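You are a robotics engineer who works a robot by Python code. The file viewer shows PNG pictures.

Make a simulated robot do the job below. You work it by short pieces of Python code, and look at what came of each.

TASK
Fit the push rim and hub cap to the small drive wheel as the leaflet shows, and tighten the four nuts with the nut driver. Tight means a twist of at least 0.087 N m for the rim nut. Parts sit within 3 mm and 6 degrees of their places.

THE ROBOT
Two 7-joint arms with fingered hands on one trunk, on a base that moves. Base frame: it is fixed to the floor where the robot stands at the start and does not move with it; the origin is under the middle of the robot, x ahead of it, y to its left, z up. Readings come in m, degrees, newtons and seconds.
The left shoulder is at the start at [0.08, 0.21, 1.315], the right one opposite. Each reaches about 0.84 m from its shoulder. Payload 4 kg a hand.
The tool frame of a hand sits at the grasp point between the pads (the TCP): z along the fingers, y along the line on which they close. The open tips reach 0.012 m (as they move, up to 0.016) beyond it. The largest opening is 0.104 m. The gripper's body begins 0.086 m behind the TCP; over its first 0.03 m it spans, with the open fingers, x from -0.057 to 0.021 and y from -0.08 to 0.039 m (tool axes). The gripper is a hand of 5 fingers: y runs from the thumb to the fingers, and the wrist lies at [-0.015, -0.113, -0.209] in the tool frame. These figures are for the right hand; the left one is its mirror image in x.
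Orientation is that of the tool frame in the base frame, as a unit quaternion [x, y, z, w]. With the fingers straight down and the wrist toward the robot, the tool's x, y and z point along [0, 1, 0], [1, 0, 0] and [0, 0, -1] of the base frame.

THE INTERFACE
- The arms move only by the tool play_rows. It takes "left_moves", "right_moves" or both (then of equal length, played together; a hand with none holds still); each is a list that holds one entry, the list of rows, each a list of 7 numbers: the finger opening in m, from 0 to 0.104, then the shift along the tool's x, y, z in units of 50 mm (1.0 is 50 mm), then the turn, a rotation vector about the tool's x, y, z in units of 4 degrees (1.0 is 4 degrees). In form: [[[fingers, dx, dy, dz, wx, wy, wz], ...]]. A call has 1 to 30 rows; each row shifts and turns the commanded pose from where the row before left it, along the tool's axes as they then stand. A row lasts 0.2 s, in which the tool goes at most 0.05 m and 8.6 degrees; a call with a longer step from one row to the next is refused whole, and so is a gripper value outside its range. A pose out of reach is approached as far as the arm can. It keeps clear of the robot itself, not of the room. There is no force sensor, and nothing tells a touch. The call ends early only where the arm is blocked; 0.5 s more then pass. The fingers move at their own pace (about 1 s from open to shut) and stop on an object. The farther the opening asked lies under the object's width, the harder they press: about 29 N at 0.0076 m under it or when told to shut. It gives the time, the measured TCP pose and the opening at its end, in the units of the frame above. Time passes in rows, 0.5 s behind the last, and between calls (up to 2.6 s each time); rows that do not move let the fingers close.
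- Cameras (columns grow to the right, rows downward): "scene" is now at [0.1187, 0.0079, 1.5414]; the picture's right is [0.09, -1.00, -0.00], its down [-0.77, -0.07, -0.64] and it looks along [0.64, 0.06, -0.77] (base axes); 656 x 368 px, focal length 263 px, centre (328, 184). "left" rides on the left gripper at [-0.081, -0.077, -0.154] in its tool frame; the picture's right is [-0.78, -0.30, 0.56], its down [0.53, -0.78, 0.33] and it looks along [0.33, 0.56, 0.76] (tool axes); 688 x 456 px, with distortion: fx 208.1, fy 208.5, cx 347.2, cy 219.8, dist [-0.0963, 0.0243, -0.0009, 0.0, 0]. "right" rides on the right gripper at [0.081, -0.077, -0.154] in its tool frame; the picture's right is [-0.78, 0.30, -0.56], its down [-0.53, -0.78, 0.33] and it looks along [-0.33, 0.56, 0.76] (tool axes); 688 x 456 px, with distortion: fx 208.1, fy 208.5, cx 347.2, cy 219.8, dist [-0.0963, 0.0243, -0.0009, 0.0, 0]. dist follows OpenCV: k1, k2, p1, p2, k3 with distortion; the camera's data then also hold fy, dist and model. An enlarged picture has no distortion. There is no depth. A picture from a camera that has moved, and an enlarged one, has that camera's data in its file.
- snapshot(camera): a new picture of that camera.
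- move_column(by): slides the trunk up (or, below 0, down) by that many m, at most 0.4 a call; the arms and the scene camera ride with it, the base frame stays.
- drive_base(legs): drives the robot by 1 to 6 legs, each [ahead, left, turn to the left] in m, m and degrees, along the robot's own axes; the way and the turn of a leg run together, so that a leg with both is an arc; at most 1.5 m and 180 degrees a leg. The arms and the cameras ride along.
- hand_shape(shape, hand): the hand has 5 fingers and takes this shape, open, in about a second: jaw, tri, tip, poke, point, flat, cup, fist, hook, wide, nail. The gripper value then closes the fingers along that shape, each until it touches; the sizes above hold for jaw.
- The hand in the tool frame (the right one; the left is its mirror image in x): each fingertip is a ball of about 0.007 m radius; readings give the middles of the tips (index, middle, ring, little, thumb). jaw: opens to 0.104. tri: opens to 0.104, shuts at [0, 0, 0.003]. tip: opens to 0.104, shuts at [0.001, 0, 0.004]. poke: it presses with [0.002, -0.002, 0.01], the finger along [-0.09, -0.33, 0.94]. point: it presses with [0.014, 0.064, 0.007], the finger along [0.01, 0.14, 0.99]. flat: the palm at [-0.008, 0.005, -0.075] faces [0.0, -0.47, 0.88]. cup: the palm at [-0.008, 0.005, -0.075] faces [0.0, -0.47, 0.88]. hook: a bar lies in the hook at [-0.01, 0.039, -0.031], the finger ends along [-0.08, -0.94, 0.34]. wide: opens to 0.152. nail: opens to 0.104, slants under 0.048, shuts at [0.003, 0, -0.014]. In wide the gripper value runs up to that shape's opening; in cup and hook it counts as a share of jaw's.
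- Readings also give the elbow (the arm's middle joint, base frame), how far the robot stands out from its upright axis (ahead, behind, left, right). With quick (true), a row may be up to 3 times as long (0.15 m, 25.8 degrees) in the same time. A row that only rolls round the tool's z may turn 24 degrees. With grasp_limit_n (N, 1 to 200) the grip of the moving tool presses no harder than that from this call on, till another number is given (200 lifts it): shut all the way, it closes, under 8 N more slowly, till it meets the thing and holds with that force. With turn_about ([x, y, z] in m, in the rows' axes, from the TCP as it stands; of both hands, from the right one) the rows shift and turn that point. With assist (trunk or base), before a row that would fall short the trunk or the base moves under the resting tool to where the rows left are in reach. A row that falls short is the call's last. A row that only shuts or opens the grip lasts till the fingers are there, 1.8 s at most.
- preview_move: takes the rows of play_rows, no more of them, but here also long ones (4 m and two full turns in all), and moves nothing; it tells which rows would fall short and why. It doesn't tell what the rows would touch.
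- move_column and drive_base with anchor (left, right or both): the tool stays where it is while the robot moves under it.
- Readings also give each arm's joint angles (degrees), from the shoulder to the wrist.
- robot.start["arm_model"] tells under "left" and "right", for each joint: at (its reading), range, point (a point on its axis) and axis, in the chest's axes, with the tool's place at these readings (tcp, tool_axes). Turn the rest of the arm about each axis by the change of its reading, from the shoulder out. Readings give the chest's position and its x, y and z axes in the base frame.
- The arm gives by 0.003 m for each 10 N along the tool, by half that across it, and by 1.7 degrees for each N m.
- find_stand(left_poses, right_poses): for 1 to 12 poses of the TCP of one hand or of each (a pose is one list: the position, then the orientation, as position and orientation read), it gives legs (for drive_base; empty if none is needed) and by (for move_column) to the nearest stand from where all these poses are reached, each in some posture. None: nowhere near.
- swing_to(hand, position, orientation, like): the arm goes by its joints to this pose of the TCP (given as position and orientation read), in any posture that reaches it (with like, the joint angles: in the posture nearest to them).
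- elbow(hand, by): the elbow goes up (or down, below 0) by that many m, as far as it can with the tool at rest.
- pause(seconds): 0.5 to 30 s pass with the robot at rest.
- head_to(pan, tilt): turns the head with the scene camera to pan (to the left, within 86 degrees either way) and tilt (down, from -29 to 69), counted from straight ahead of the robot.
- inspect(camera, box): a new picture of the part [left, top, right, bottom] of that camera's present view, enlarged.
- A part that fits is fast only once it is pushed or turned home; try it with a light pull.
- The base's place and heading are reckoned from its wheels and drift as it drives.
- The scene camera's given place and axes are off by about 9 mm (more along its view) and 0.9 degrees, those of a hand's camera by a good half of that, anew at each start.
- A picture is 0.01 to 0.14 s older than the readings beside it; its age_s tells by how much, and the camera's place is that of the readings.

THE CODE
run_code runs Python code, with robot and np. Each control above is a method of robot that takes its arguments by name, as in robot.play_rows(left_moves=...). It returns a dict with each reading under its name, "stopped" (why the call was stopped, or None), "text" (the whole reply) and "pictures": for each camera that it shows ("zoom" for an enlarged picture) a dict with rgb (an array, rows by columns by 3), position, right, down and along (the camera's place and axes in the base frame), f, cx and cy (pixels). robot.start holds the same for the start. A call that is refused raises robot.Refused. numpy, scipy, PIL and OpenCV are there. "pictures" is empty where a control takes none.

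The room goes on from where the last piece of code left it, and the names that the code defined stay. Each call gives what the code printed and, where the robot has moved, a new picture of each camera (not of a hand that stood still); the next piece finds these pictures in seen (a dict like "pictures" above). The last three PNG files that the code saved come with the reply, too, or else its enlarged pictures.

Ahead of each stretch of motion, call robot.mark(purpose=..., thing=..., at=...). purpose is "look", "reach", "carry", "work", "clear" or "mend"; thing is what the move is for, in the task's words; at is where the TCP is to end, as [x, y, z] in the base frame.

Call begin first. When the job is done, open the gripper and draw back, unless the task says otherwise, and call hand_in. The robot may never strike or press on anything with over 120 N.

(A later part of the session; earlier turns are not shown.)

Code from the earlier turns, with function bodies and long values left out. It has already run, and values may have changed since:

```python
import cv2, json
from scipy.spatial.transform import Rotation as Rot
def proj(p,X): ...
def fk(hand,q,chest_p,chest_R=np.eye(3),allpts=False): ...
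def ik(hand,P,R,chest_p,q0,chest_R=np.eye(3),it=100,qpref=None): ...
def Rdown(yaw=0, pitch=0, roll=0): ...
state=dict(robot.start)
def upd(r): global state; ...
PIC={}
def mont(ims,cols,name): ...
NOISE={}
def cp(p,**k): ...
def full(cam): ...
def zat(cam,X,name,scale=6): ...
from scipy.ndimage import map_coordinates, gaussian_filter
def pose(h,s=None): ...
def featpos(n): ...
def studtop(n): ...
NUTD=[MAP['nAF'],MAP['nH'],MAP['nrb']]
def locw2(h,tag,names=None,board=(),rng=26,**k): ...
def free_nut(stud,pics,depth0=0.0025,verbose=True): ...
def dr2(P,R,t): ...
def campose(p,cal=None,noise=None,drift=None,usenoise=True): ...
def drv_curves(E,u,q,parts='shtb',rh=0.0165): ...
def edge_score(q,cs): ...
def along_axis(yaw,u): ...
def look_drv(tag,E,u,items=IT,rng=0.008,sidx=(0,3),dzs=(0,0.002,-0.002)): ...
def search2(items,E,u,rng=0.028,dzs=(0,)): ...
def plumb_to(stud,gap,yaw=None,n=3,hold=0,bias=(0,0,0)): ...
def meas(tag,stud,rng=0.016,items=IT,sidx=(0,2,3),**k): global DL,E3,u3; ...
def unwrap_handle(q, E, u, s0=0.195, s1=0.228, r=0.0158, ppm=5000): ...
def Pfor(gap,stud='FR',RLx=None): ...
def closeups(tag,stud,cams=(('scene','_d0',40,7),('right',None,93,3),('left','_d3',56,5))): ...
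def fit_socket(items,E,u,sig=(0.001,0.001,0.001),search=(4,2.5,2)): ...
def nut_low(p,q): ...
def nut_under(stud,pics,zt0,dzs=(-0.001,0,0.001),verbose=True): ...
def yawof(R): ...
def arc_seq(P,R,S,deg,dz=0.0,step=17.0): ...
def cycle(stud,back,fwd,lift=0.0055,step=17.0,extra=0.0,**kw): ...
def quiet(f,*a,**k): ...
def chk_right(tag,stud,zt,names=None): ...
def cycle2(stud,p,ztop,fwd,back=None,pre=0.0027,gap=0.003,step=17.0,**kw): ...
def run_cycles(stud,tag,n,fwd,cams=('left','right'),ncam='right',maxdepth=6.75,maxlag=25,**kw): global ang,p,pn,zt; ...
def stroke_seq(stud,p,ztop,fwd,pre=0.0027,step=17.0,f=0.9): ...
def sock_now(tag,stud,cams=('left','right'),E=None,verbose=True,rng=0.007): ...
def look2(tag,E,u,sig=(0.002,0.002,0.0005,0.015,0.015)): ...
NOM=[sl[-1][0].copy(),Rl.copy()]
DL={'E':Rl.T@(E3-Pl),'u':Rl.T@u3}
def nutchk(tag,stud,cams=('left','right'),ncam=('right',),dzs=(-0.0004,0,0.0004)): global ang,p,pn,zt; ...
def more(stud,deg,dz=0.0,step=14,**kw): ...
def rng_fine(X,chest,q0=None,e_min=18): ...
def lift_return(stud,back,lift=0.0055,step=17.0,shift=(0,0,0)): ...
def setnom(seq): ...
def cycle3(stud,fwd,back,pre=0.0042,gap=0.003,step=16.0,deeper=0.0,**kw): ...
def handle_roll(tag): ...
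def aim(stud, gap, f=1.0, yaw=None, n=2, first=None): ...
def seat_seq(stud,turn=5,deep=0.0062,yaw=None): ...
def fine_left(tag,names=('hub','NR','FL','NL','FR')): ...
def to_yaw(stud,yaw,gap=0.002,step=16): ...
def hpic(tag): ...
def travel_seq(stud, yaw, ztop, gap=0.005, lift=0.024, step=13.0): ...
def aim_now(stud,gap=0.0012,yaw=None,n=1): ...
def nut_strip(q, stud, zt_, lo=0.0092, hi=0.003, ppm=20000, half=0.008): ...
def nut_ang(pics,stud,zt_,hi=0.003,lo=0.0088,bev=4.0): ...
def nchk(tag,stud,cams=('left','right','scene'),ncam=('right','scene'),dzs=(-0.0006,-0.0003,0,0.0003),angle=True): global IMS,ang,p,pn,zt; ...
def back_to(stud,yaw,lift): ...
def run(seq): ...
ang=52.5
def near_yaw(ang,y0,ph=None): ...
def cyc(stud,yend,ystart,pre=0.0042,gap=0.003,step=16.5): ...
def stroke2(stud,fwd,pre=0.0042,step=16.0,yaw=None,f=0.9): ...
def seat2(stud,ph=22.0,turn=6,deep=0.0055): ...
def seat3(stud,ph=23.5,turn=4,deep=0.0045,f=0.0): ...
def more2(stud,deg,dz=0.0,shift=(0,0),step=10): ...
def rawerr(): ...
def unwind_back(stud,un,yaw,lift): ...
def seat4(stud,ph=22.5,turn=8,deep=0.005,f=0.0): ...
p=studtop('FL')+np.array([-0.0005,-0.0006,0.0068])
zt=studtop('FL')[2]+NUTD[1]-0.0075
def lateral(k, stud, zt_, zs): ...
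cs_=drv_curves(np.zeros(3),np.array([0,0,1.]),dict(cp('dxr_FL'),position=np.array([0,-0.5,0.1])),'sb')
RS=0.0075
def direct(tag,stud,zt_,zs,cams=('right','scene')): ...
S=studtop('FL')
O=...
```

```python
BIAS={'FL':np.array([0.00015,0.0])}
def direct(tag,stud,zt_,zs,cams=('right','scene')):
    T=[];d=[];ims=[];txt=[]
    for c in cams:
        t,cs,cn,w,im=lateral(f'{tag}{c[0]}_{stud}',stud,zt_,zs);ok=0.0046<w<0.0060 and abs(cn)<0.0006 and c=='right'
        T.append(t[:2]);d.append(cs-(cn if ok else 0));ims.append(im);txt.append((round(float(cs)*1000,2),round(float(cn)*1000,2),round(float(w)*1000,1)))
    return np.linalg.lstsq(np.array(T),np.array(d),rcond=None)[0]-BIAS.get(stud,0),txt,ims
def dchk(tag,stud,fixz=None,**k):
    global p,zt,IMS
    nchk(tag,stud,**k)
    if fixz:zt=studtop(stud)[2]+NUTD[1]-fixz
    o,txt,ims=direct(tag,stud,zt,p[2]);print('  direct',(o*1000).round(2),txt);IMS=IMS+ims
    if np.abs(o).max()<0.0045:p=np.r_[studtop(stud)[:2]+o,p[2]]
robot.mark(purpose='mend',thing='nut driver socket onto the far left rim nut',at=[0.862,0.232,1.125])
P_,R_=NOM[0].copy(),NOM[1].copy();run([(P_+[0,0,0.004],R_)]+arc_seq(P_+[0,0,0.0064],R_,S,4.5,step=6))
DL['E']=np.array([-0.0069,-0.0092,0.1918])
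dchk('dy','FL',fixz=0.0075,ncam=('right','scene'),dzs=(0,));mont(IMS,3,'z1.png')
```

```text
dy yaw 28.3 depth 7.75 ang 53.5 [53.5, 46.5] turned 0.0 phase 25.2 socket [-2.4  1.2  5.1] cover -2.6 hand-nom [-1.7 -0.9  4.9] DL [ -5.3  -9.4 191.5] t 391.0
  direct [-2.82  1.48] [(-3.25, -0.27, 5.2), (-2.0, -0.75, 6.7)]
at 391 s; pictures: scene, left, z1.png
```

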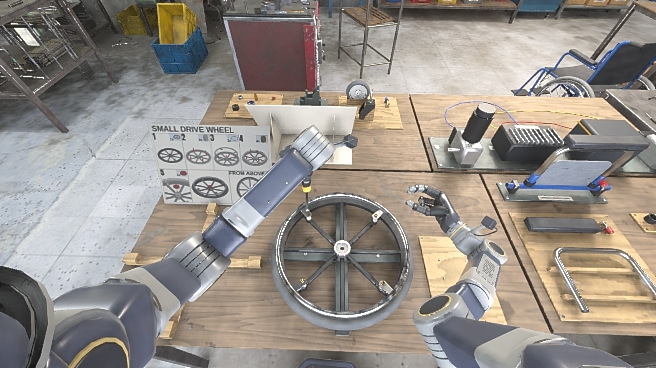

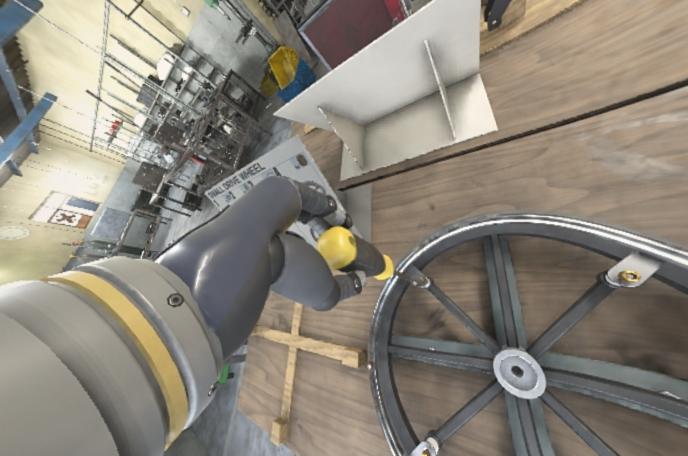

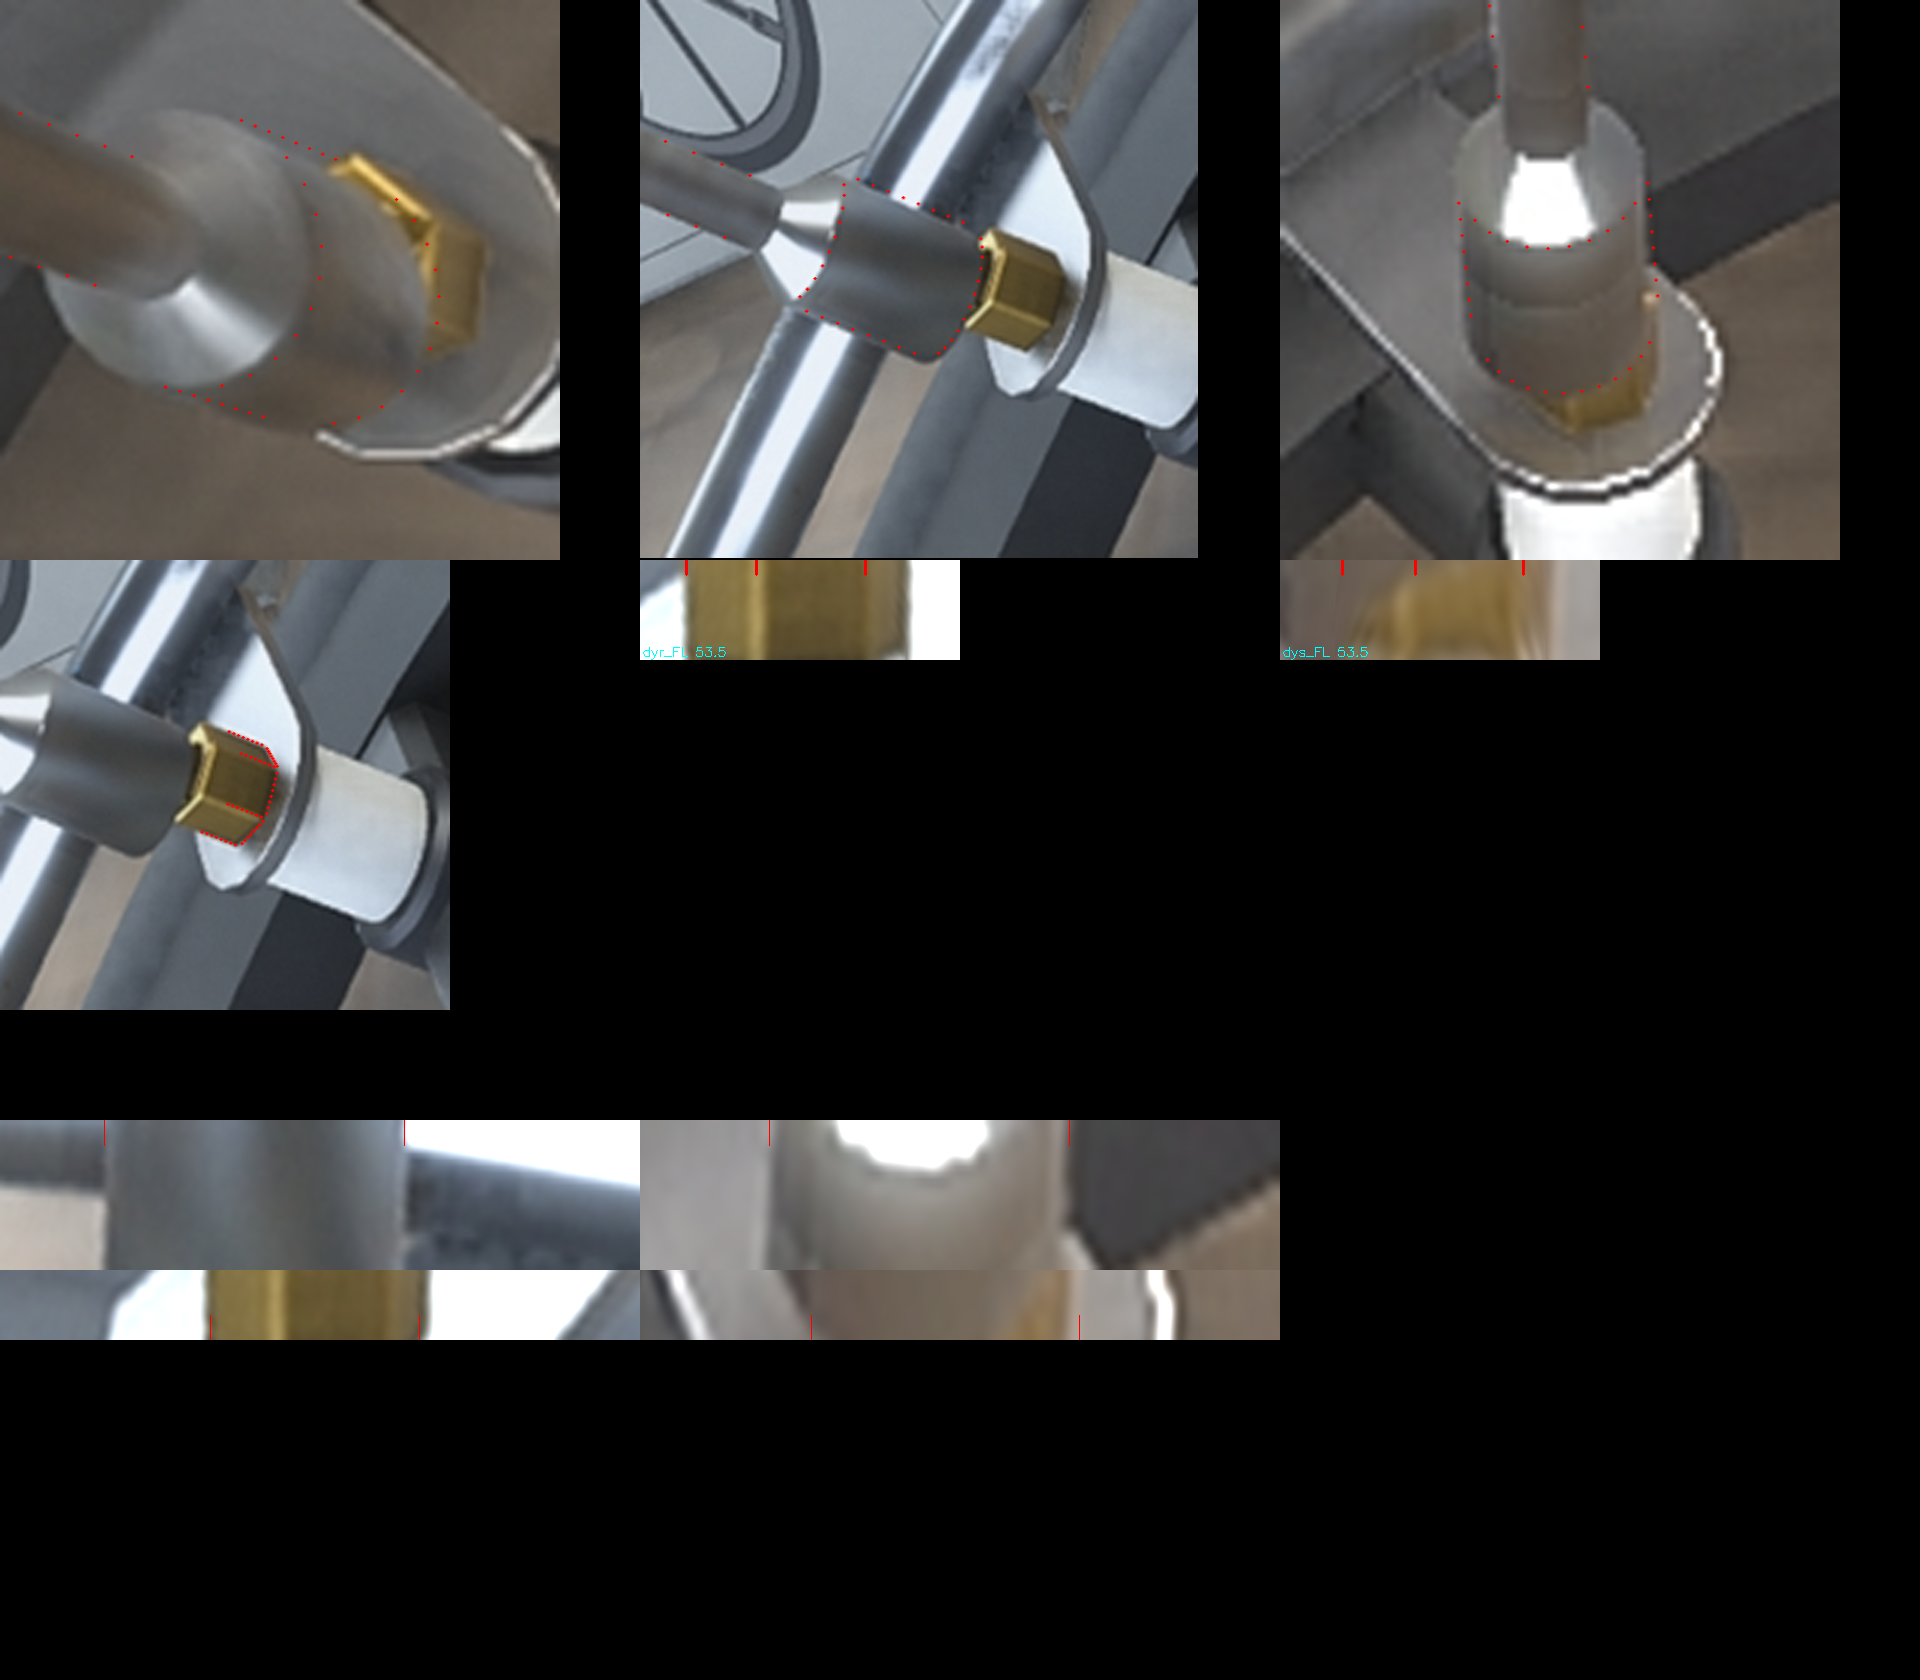

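```python
def hover(stud,gap=0.0009,ph=25.5,f=0.0):
    y=near_yaw(ang,yawof(pose('left')[1]),ph);Pn,R2=aim(stud,gap,f=f,yaw=y);return run([(Pn,R2)])
hover('FL')
dchk('dz','FL',fixz=0.0075,ncam=('right',),dzs=(0,));mont([IMS[1],IMS[2],IMS[-2],IMS[-1]],2,'z1.png')
```

```text
dz yaw 28.2 depth 7.57 ang 54.0 [54.0] turned 59.5 phase 25.8 socket [0.6 1.9 4.7] cover -2.0 hand-nom [-1.1  0.1  5.8] DL [ -4.5  -9.1 191.8] t 391.5
  direct [0.01 2.03] [(-0.7, -0.3, 5.2), (-1.95, -0.15, 5.2)]
at 392 s; pictures: scene, left, z1.png
```

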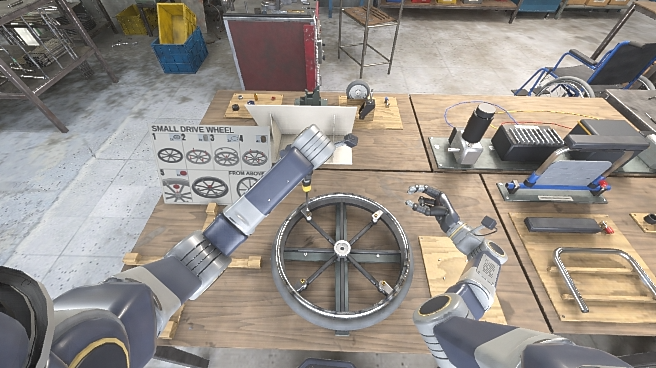

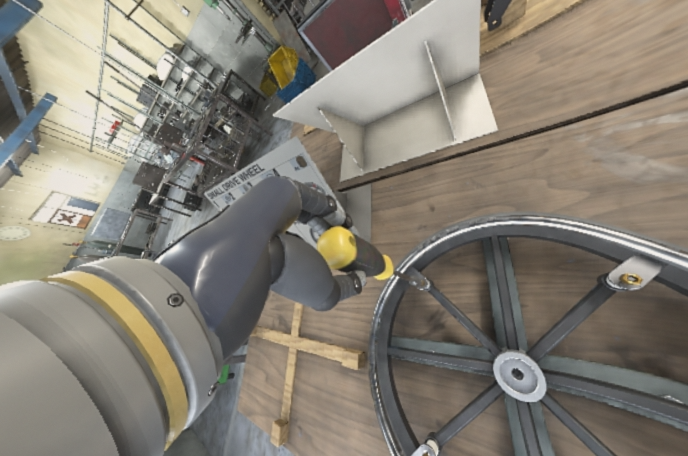

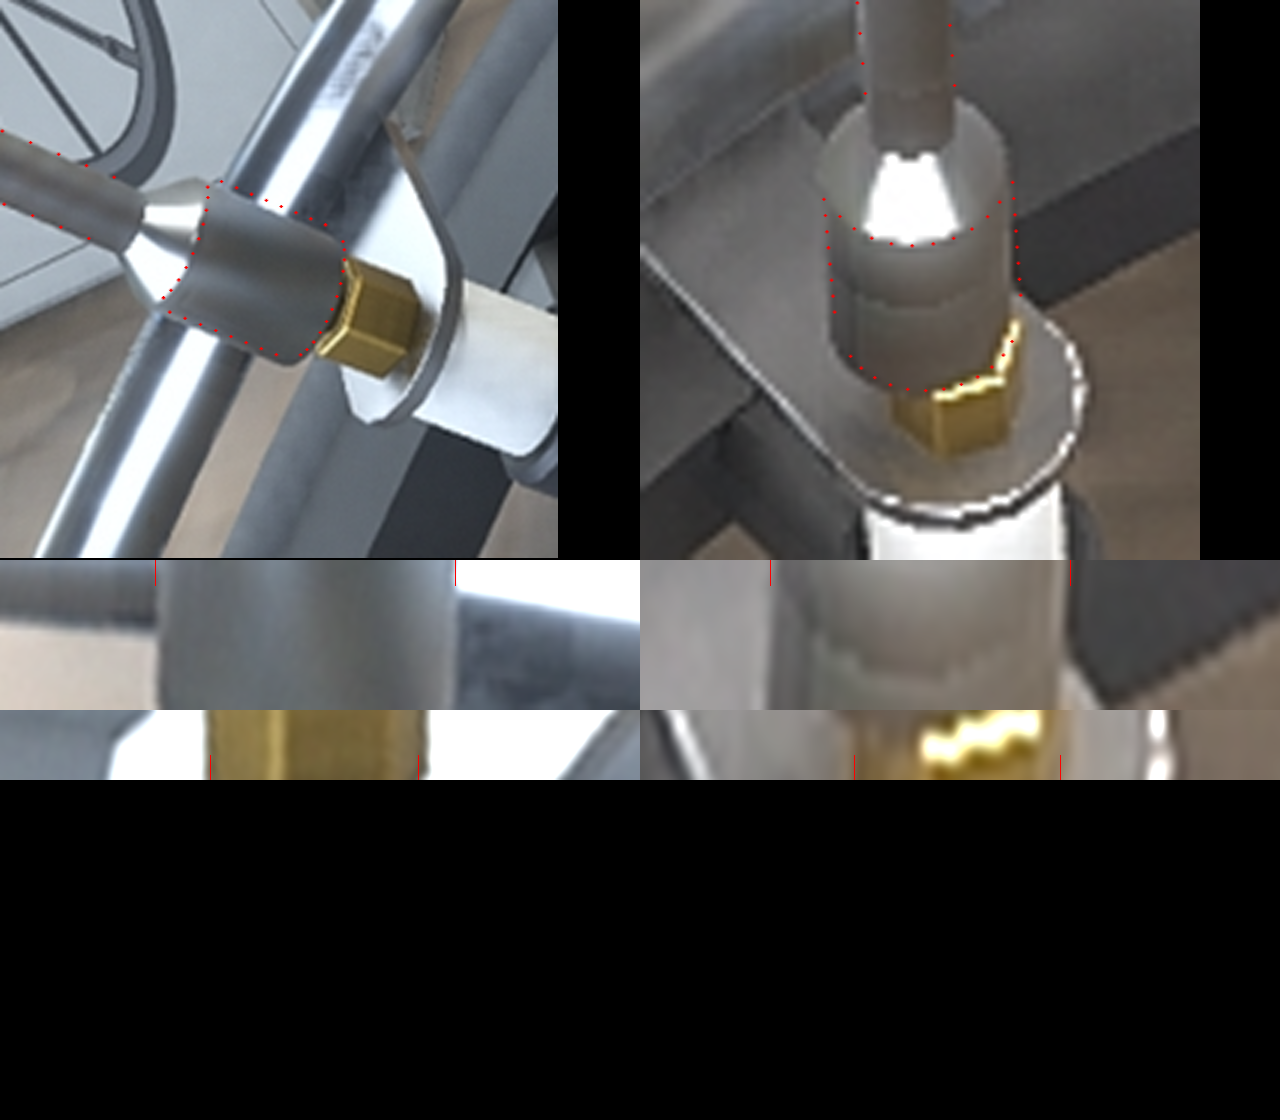

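```python
hover('FL',gap=0.001)
dchk('ea','FL',fixz=0.0075,ncam=('right',),dzs=(0,));mont([IMS[1],IMS[2],IMS[-2],IMS[-1]],2,'z1.png');print(state['left_joint angles'],state['chest position'])
```

```text
ea yaw 28.2 depth 7.77 ang 53.5 [53.5] turned 0.5 phase 25.3 socket [ 0.2 -0.2  3.7] cover -1.2 hand-nom [-1.5  0.8  5.2] DL [ -4.9  -9.2 191.6] t 391.9
  direct [-0.32 -0.24] [(-0.4, -0.3, 5.3), (0.2, -0.22, 6.1)]
[8.3, 41.9, -47.0, 77.6, -5.4, -90.8, 61.7] [0.2787, 0.118, 1.4642]
at 392 s; pictures: scene, z1.png
```

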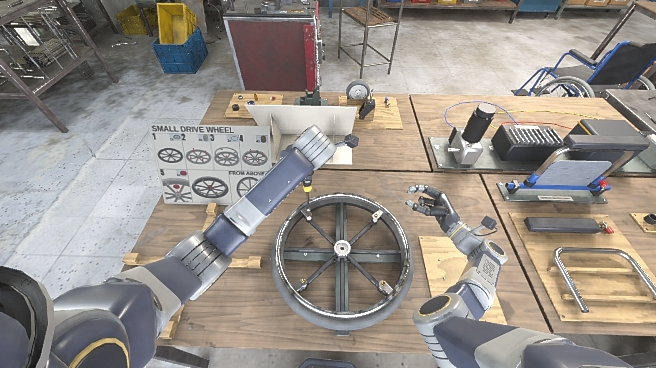

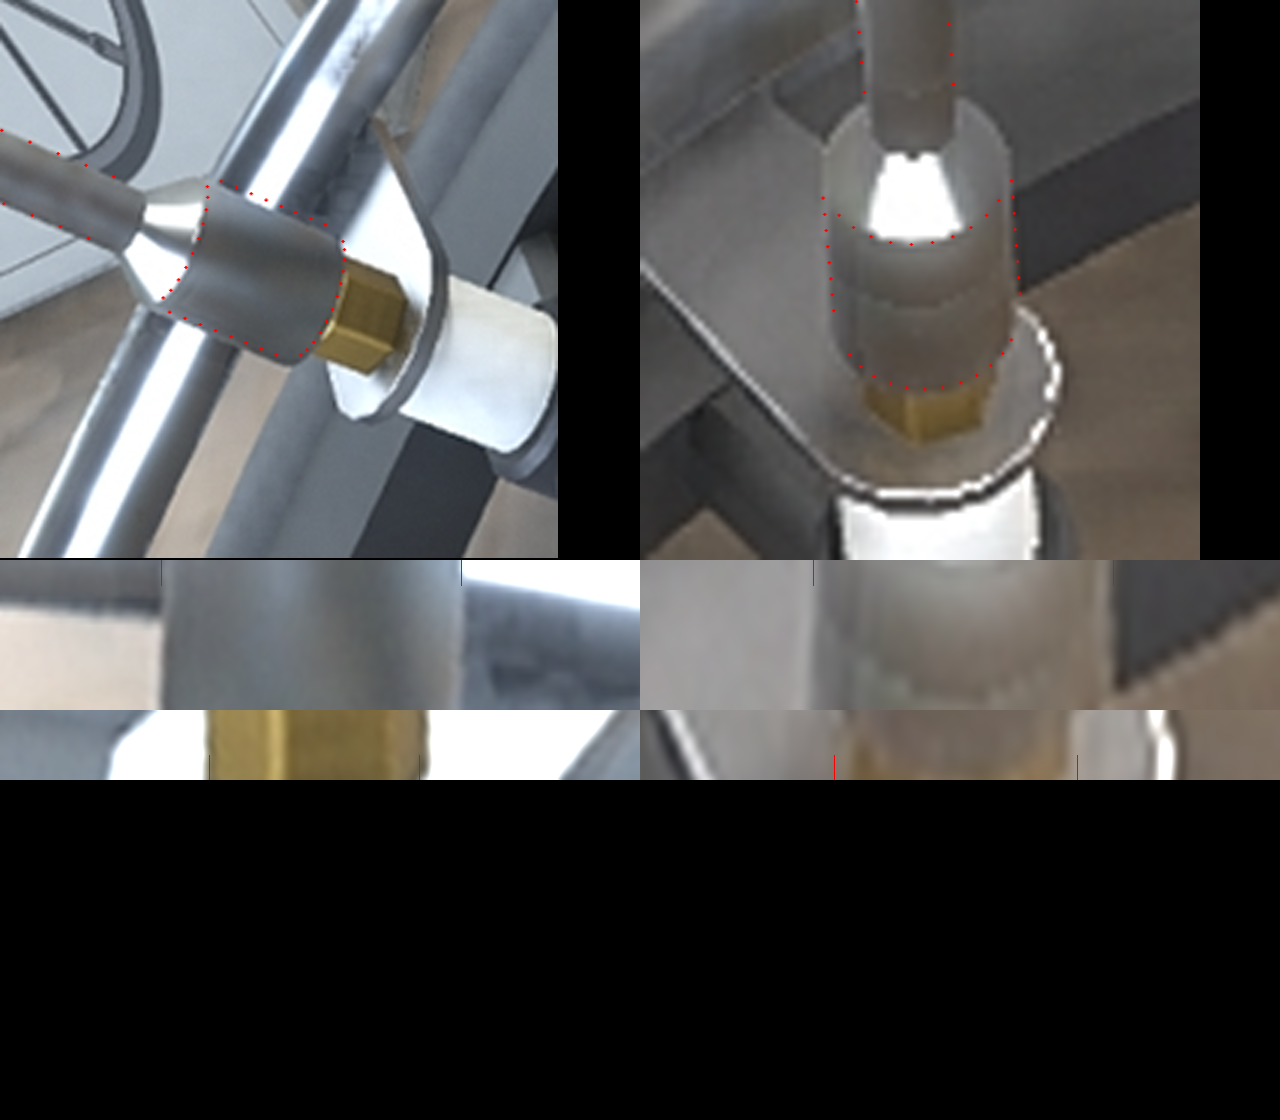

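```python
def push_on(stud,deep=0.005,turn=2.0):
    S=studtop(stud);d=np.r_[0.8*(S-p)[:2],0];gap=max(p[2]-zt-0.0004,0);P_,R_=NOM[0]+d,NOM[1].copy()
    return run([(P_-[0,0,gap+0.0006],R_),(P_-[0,0,gap+0.003],R_)]+arc_seq(P_-[0,0,gap+0.003],R_,S,-turn,dz=-(deep-0.003),step=turn)[-1:])
robot.mark(purpose='work',thing='rim nut (far left) with the nut driver',at=[0.862,0.232,1.12])
push_on('FL',0.0052)
dchk('eb','FL',fixz=0.0075,ncam=('right',),dzs=(0,));mont([IMS[1],IMS[2],IMS[-2],IMS[-1]],2,'z1.png');print(rawerr(),state['left_fingertips'])
```

```text
eb yaw 26.5 depth 7.55 ang 54.0 [54.0] turned 59.5 phase 27.5 socket [ 0.4 -0.3 -1.7] cover 4.4 hand-nom [-0.6 -0.1  5.3] DL [ -4.3  -9.6 191.4] t 392.9
  direct [ 0.26 -0.12] [(0.2, -0.22, 5.4), (0.2, 1.2, 5.9)]
0.34 [[-0.0086, 0.0173, 0.0035], [0.0087, 0.0148, 0.0043], [0.0249, -0.0047, -0.0648], [0.0374, -0.0061, -0.0703], [0.0001, -0.0231, 0.0021]]
at 393 s; pictures: scene, left, z1.png
```

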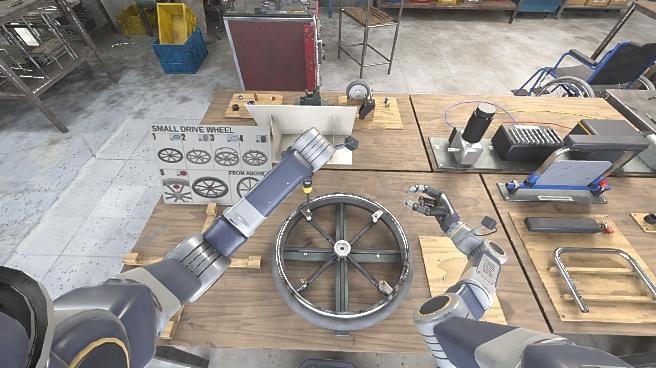

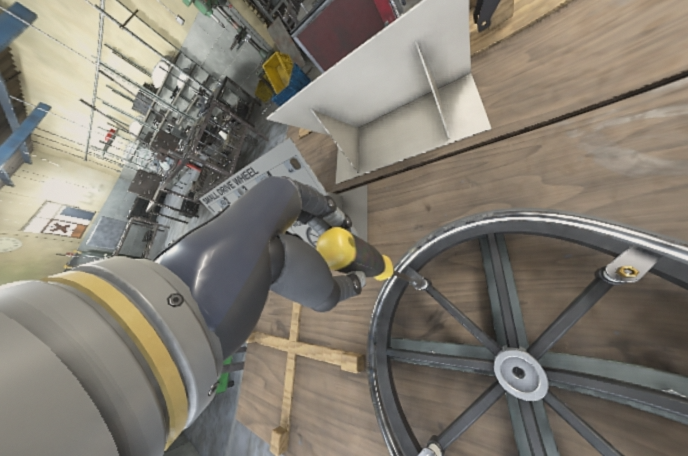

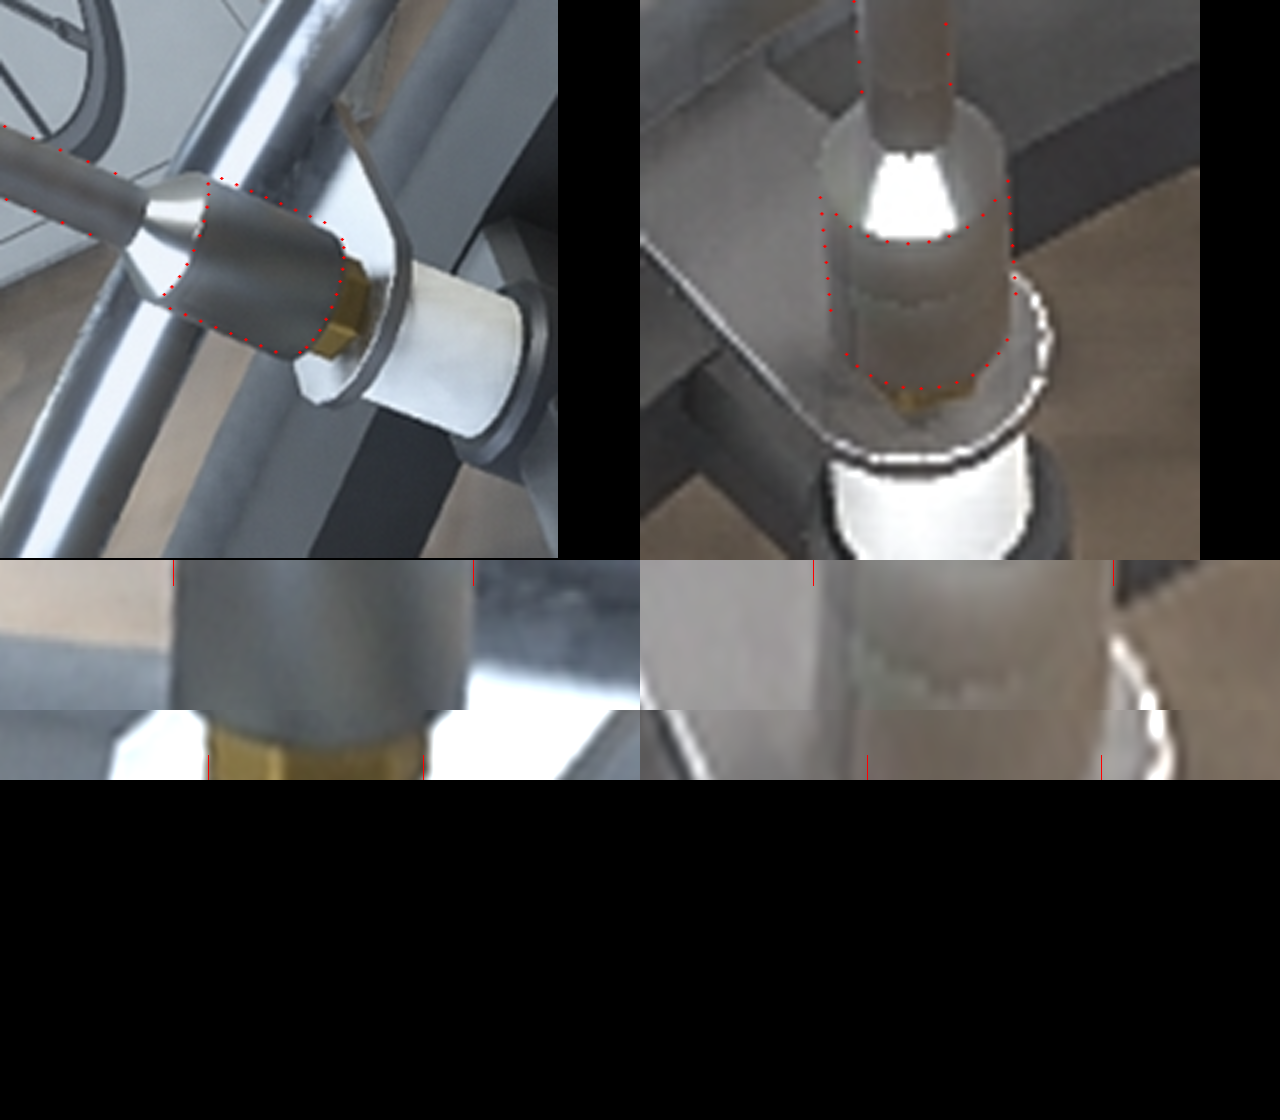

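```python
b6=hpic('eb')
more2('FL',120,dz=-0.0006,step=13)
dchk('ec','FL',fixz=0.0075,ncam=('right',),dzs=(0,));b7=hpic('ec');mont([IMS[1],IMS[4],b6,b7],2,'z1.png');print(rawerr(),state['left_fingertips'],state['left_width'])
```

```text
ec yaw -92.8 depth 7.09 ang 13.0 [13.0] turned 41.0 phase 45.8 socket [-0.3 -0.1 -1.9] cover 5.1 hand-nom [-1.7  2.3  6.9] DL [ -4.   -7.4 192.4] t 395.6
  direct [-0.24 -0.12] [(-0.25, -0.2, 4.8), (0.1, 1.63, 5.4)]
1.036 [[-0.0078, 0.019, 0.0041], [0.0091, 0.0128, 0.0029], [0.0249, -0.0047, -0.0648], [0.0374, -0.0061, -0.0703], [-0.0054, -0.0227, 0.0025]] 0.0233
at 396 s; pictures: scene, left, z1.png
```

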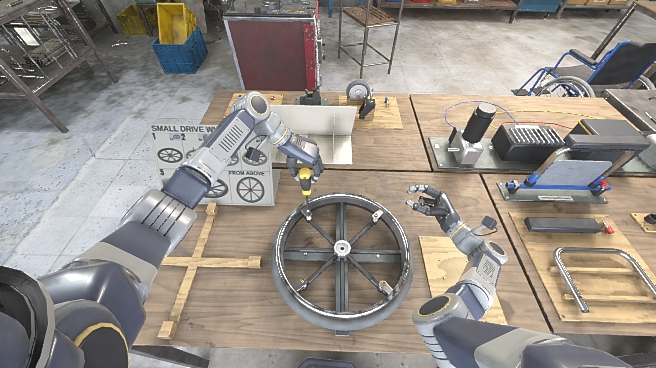

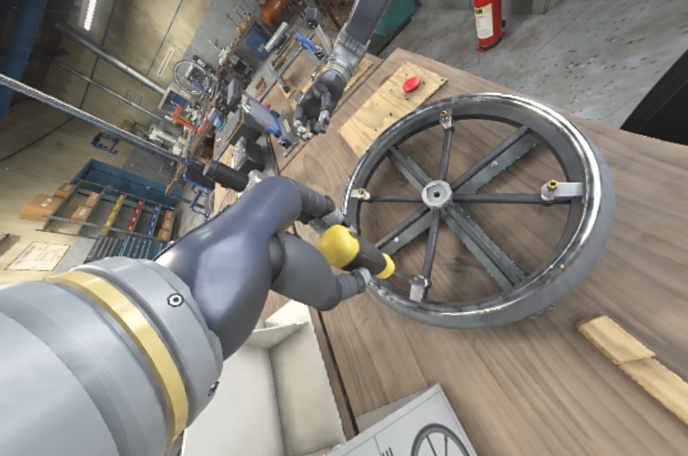

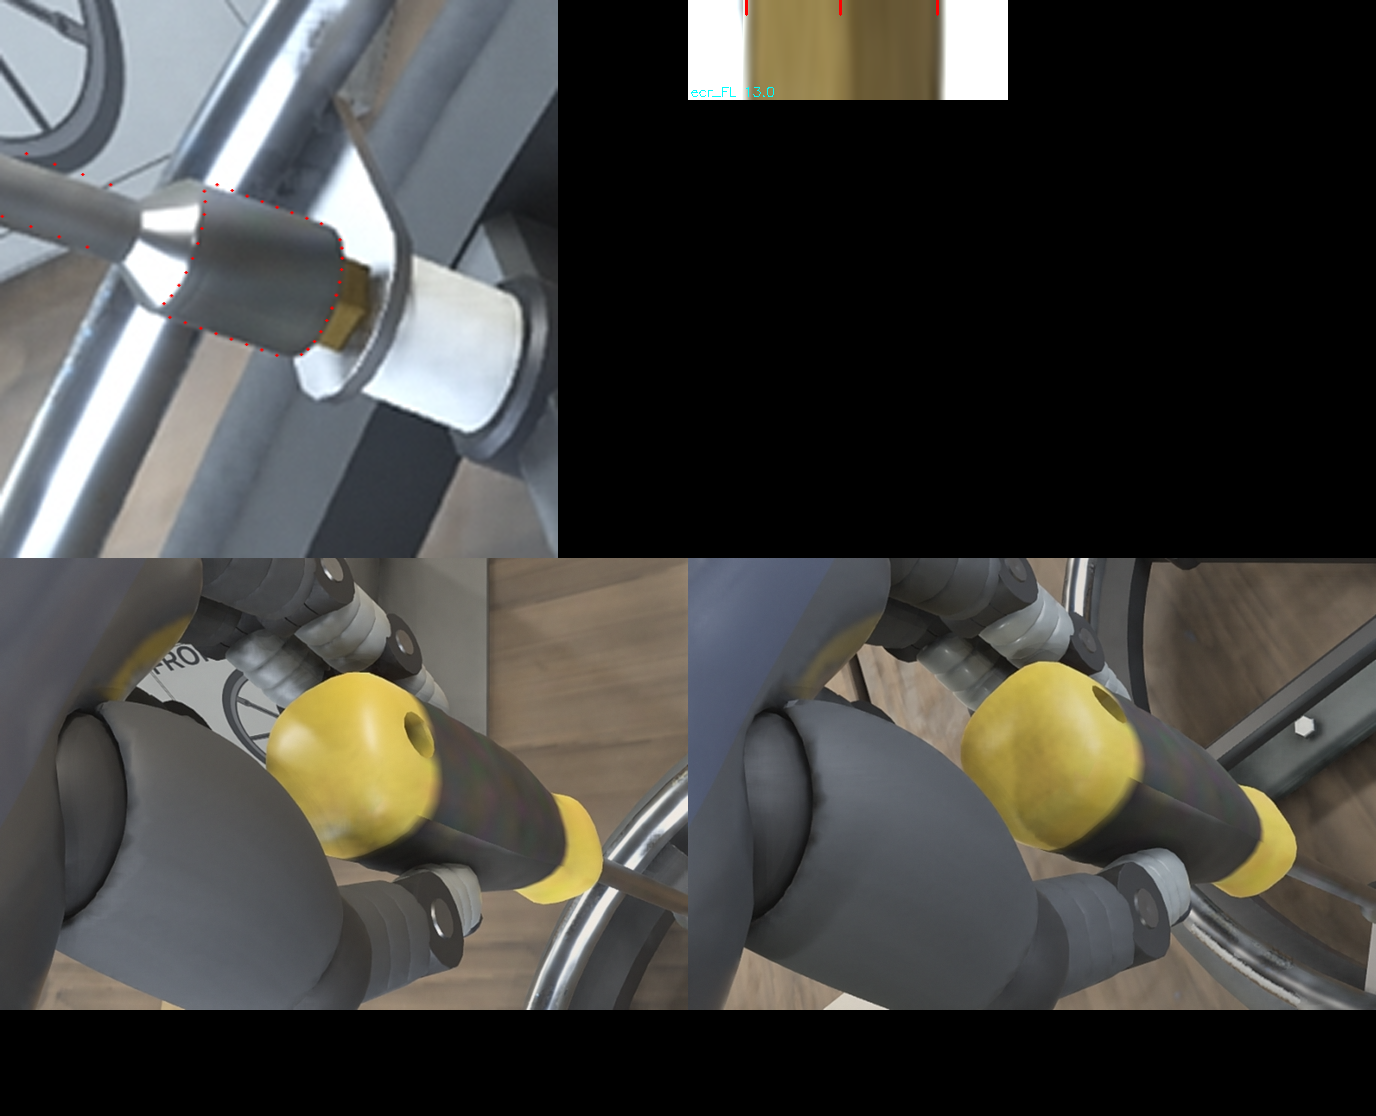

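```python
CH=np.array(state['chest position']);SC=cp(full('scene'))['position'];print(CH,SC)
def segd(a,b,c,d):
    t=np.linspace(0,1,25)[:,None];A=a+t*(b-a);C=c+t*(d-c);return np.linalg.norm(A[:,None]-C[None],axis=2).min()
def stand_eval(stud,dx,dy,q0):
    S=studtop(stud);ch=CH+[dx,dy,0];sc=SC+[dx,dy,0];out={}
    X=np.r_[S[:2],1.128];q00,e,a=ik('left',X,Rdown(-20),ch,q0,it=200)
    for sg in(1,-1):
        q=q00.copy()
        for yw in np.arange(-20,sg*200,sg*4):
            q,e,a=ik('left',X,Rdown(yw),ch,q,it=80)
            if e>0.001 or a>0.4 or abs(q[5])>113 or q[3]<12:break
            P_,R_,pts,axs=fk('left',q,ch,np.eye(3),True);T=S+[0,0,0.01]
            cl=min(segd(sc,T,pts[3],pts[5])-0.055,segd(sc,T,pts[5],P_+R_@[0.01,-0.03,-0.1])-0.045,segd(sc,T,pts[1],pts[3])-0.06,segd(sc,T,P_+R_@[0.01,0.02,-0.08],P_+R_@[0.0,0.02,0])-0.025)
            out[int(yw)]=cl
    ys=sorted(out);return ys[0],ys[-1],{y:int(out[y]*1000) for y in ys[::-1][:28:4]}
q0=[8.3,41.9,-47.0,77.6,-5.4,-90.8,61.7]
for stud,dx,dy in (('FL',0,0),('FR',0,0),('NL',0,0),('NL',-0.15,0),('NL',-0.2,0),('NL',-0.23,-0.014),('NR',0,0),('NR',-0.1,0),('NR',-0.15,0),('NR',-0.2,0),('NR',-0.1,-0.1),('NR',-0.15,-0.1),('NR',-0.15,-0.2),('NR',-0.2,-0.24)):
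    print(stud,dx,dy,stand_eval(stud,dx,dy,q0))
```

```text
[0.2789 0.1175 1.4642] [0.3776 0.1272 1.6838]
FL 0 0 (-120, 88, {88: 9, 72: 10, 56: 13, 40: 19, 24: 31, 8: 50, -8: 74})
FR 0 0 (-88, 40, {40: -3, 24: 6, 8: 19, -8: 35, -24: 56, -40: 80, -56: 94})
NL 0 0 (-136, 136, {136: 28, 120: 27, 104: 22, 88: 13, 72: 0, 56: -17, 40: -37})
NL -0.15 0 (-164, 52, {52: -1, 36: 3, 20: 15, 4: 35, -12: 61, -28: 81, -44: 78})
NL -0.2 0 (-140, 68, {68: 6, 52: 8, 36: 14, 20: 27, 4: 46, -12: 72, -28: 88})
NL -0.23 -0.014 (-120, 92, {92: 10, 76: 10, 60: 12, 44: 18, 28: 28, 12: 45, -4: 68})
NR 0 0 (-196, 16, {16: -35, 0: -36, -16: -25, -32: -5, -48: 22, -64: 50, -80: 58})
NR -0.1 0 (-148, 80, {80: -15, 64: -18, 48: -15, 32: -16, 16: -11, 0: -2, -16: 12})
NR -0.15 0 (-124, 64, {64: -17, 48: -13, 32: -6, 16: -1, 0: 9, -16: 26, -32: 49})
NR -0.2 0 (-100, 48, {48: -13, 32: -3, 16: 8, 0: 19, -16: 38, -32: 61, -48: 86})
NR -0.1 -0.1 (-184, 40, {40: -17, 24: -12, 8: -1, -8: 15, -24: 40, -40: 67, -56: 72})
NR -0.15 -0.1 (-148, 60, {60: -7, 44: -6, 28: -2, 12: 7, -4: 24, -20: 47, -36: 74})
NR -0.15 -0.2 (-168, 52, {52: 0, 36: 3, 20: 14, 4: 32, -12: 56, -28: 83, -44: 80})
NR -0.2 -0.24 (-132, 76, {76: 8, 60: 10, 44: 15, 28: 24, 12: 41, -4: 64, -20: 90})
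at 396 s; pictures: none, as the robot has not moved
```

```python
S=studtop('FL');st=(NOM[0].copy(),NOM[1].copy());y0=yawof(pose('left')[1])
seq=arc_seq(NOM[0],NOM[1],S,21,step=12);seq.append(seq[-1]);P_,R_=seq[-1]
seq+=[(P_+[0,0,0.006],R_),(P_+[0,0,0.014],R_)]
a=arc_seq(P_+[0,0,0.014],R_,S,24.5-y0-21,step=16);sh=np.r_[(studtop('NL')-S)[:2]+[0.205,0.001],0.019]
n=len(a);seq+=[(x+np.r_[sh[:2]*np.clip((i+1-1.5)/(n-1.5),0,1),sh[2]*min(1,(i+1)/3)],y) for i,(x,y) in enumerate(a)]
robot.mark(purpose='carry',thing='nut driver to the near left rim nut',at=[0.632,0.215,1.15])
run(seq)
print(state['robot x, y, heading'],state['left_fingertips'],yawof(pose('left')[1]))
quiet(locw2,'right','ed',['FL','hub'],rng=14,sp=0.0012,sr=0.1);quiet(locw2,'scene','ed',['FL','hub','NL','NR','FR'])
a_,per,o=nut_ang(['edr_FL','eds_FL'],'FL',S[2]+NUTD[1]-0.0075);print('FL ang after lifting',a_,per)
zat('right',S+[0,0,0.02],'ed_c',4);mont([PIC['ed_c']['rgb']]+o,3,'z1.png')
```

```text
[0.2777, 0.1164, 0.4] [[-0.0091, 0.0158, 0.0047], [0.0086, 0.0125, 0.0042], [0.0249, -0.0047, -0.0648], [0.0374, -0.0061, -0.0703], [0.0005, -0.0235, 0.0032]] 23.41713682609286
FL ang after lifting 13.5 [13.5, 8.0]
at 399 s; pictures: scene, left
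```

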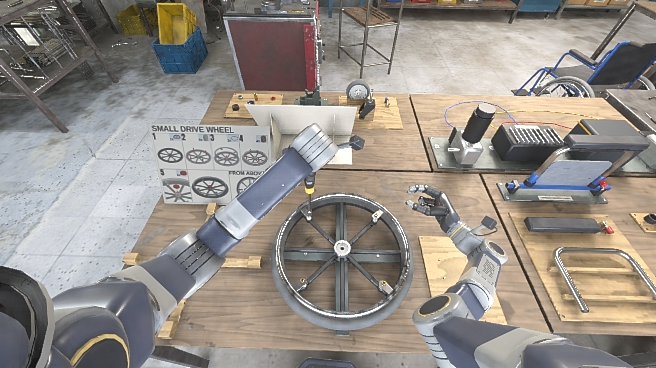

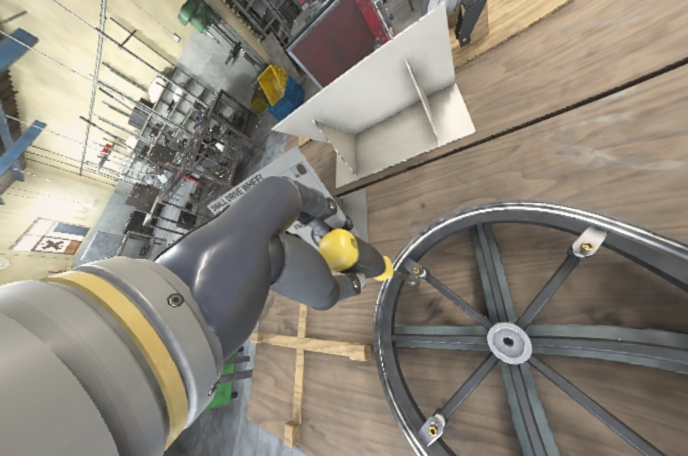

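```python
Pl,Rl=pose('left');E_=Pl+Rl@DL['E'];print(E_)
assert E_[2]>0.955
r=upd(robot.drive_base(legs=[[-0.205,0.0,0.0]]))
print(state['robot x, y, heading'],state['chest position'],state['t'],pose('left')[0],pose('right')[0])
TDR3=399.5
ims=locw2('scene','ee',['FL','hub','NL','NR','FR'],sp=0.004,sr=0.4);mont(ims,5,'z1.png')
```

```text
[0.8399 0.2185 0.961 ]
[0.0708, 0.1109, 0.2] [0.072, 0.1162, 1.4646] 401.1 [0.6364 0.2147 1.1549] [ 0.646  -0.0829  1.0777]
edgefit n 423 / 686 mad px 0.24
stop ('scene', 401.1) corr mm [-3.01  3.42  1.09] deg [-0.06   0.014 -0.034] sd [0.87 1.63 1.17] [('ees_FL', [0.0, -4.0], 5.6), ('ees_hub', [4.0, -2.0], 13.4), ('ees_NL', [5.0, -4.0], 9.2), ('ees_NR', [3.0, -4.0], 11.4), ('ees_FR', [3.0, -2.0], 11.0)]
at 401 s; pictures: scene, right, left, z1.png
```

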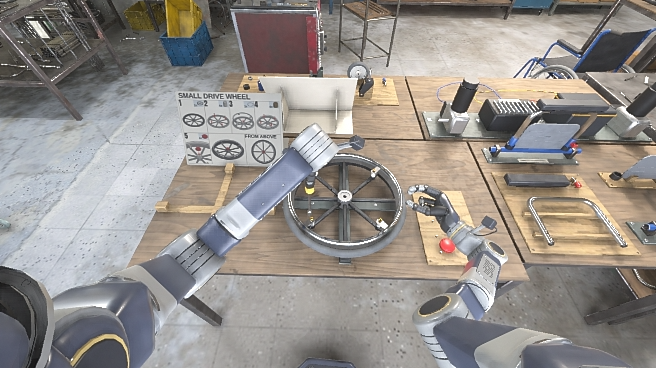

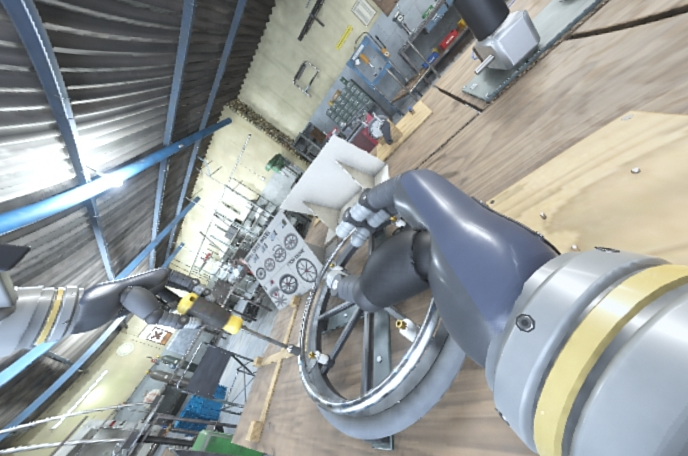

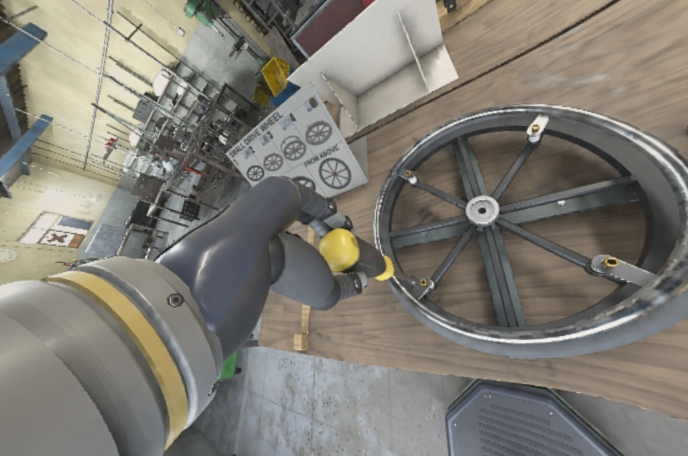

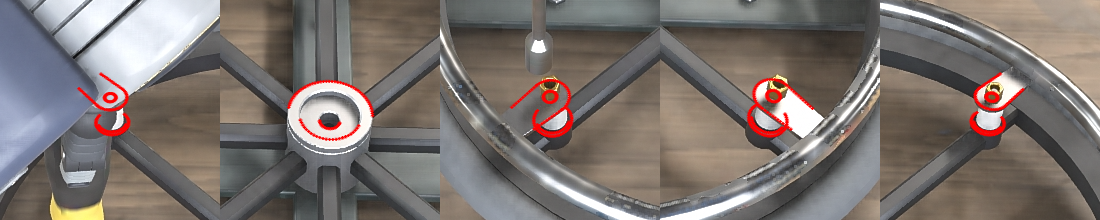

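```python
DRS=[]
_dr2=dr2
def dr2(P,R,t):
    P,R=_dr2(P,R,t)
    for t0,piv,d in DRS:
        if t>=t0:
            Rq=Rot.from_euler('z',d[2]).as_matrix();P=piv+Rq@(P-piv)+np.r_[d[:2],0];R=Rq@R
    return P,R
def base_fix(t0,k):
    # level shift and turn at the wheel that the scene fit implies
    nz=NOISE[('scene',PIC[k]['t'])];C=campose(PIC[k],usenoise=False)[0];H=featpos('hub');v=H-C
    w=Rot.from_rotvec(nz[3:]).as_matrix()@v;X=C+nz[:3]+w*((H[2]-C[2]-nz[2])/w[2])
    DRS.append((t0,H*[1,1,0],np.r_[(X-H)[:2],nz[5]]));NOISE.pop(('scene',PIC[k]['t']));print(DRS[-1])
quiet(locw2,'scene','ee',['hub','NL','NR','FR'],sp=0.004,sr=0.4)
base_fix(400.0,'ees_hub')
ims=locw2('scene','ee',['hub','NL','NR','FR'])
ims+=locw2('right','ee',['NL','NR'],rng=22,sp=0.0012,sr=0.1)
ims+=locw2('left','ee',['NL','hub','NR'],rng=30,sp=0.002,sr=0.2);mont(ims,5,'z1.png')
pNL,im2=free_nut('NL',['eer_NL','ees_NL']);a_,per,o=nut_ang(['eer_NL','ees_NL'],'NL',pNL[2]);print(a_,per);mont(im2+o,2,'z2.png')
```

```text
(400.0, array([0.7529, 0.1074, 0.    ]), array([-0.0024,  0.0023, -0.0005]))
edgefit n 372 / 536 mad px 0.25
stop ('scene', 401.1) corr mm [-0.46  0.06  0.51] deg [-0.011 -0.002  0.006] sd [0.5  0.59 0.61] [('ees_hub', [0.0, 1.0], 13.4), ('ees_NL', [0.0, -1.0], 9.0), ('ees_NR', [0.0, 0.0], 11.6), ('ees_FR', [-1.0, 0.0], 11.1)]
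edgefit n 184 / 300 mad px 0.28
stop ('right', 401.1) corr mm [-0.27  2.31 -0.48] deg [-0.051 -0.017 -0.048] sd [0.49 0.2  0.62] [('eer_NL', [1.0, 0.0], 11.4), ('eer_NR', [6.0, -2.0], 8.1)]
edgefit n 292 / 386 mad px 0.31
stop ('left', 401.1) corr mm [-1.52 -1.69 -1.64] deg [ 0.    -0.015 -0.002] sd [0.56 0.91 0.21] [('eel_NL', [-8.0, -6.0], 8.0), ('eel_hub', [-8.0, -4.0], 13.7), ('eel_NR', [-11.0, -7.0], 10.7)]
NL depth mm 2.88 ang 53.3 off [-0.05 -0.02] tilt [ 0. -0.] score 23.4
50.0 [50.0, 48.5]
at 401 s; pictures: z1.png, z2.png
```

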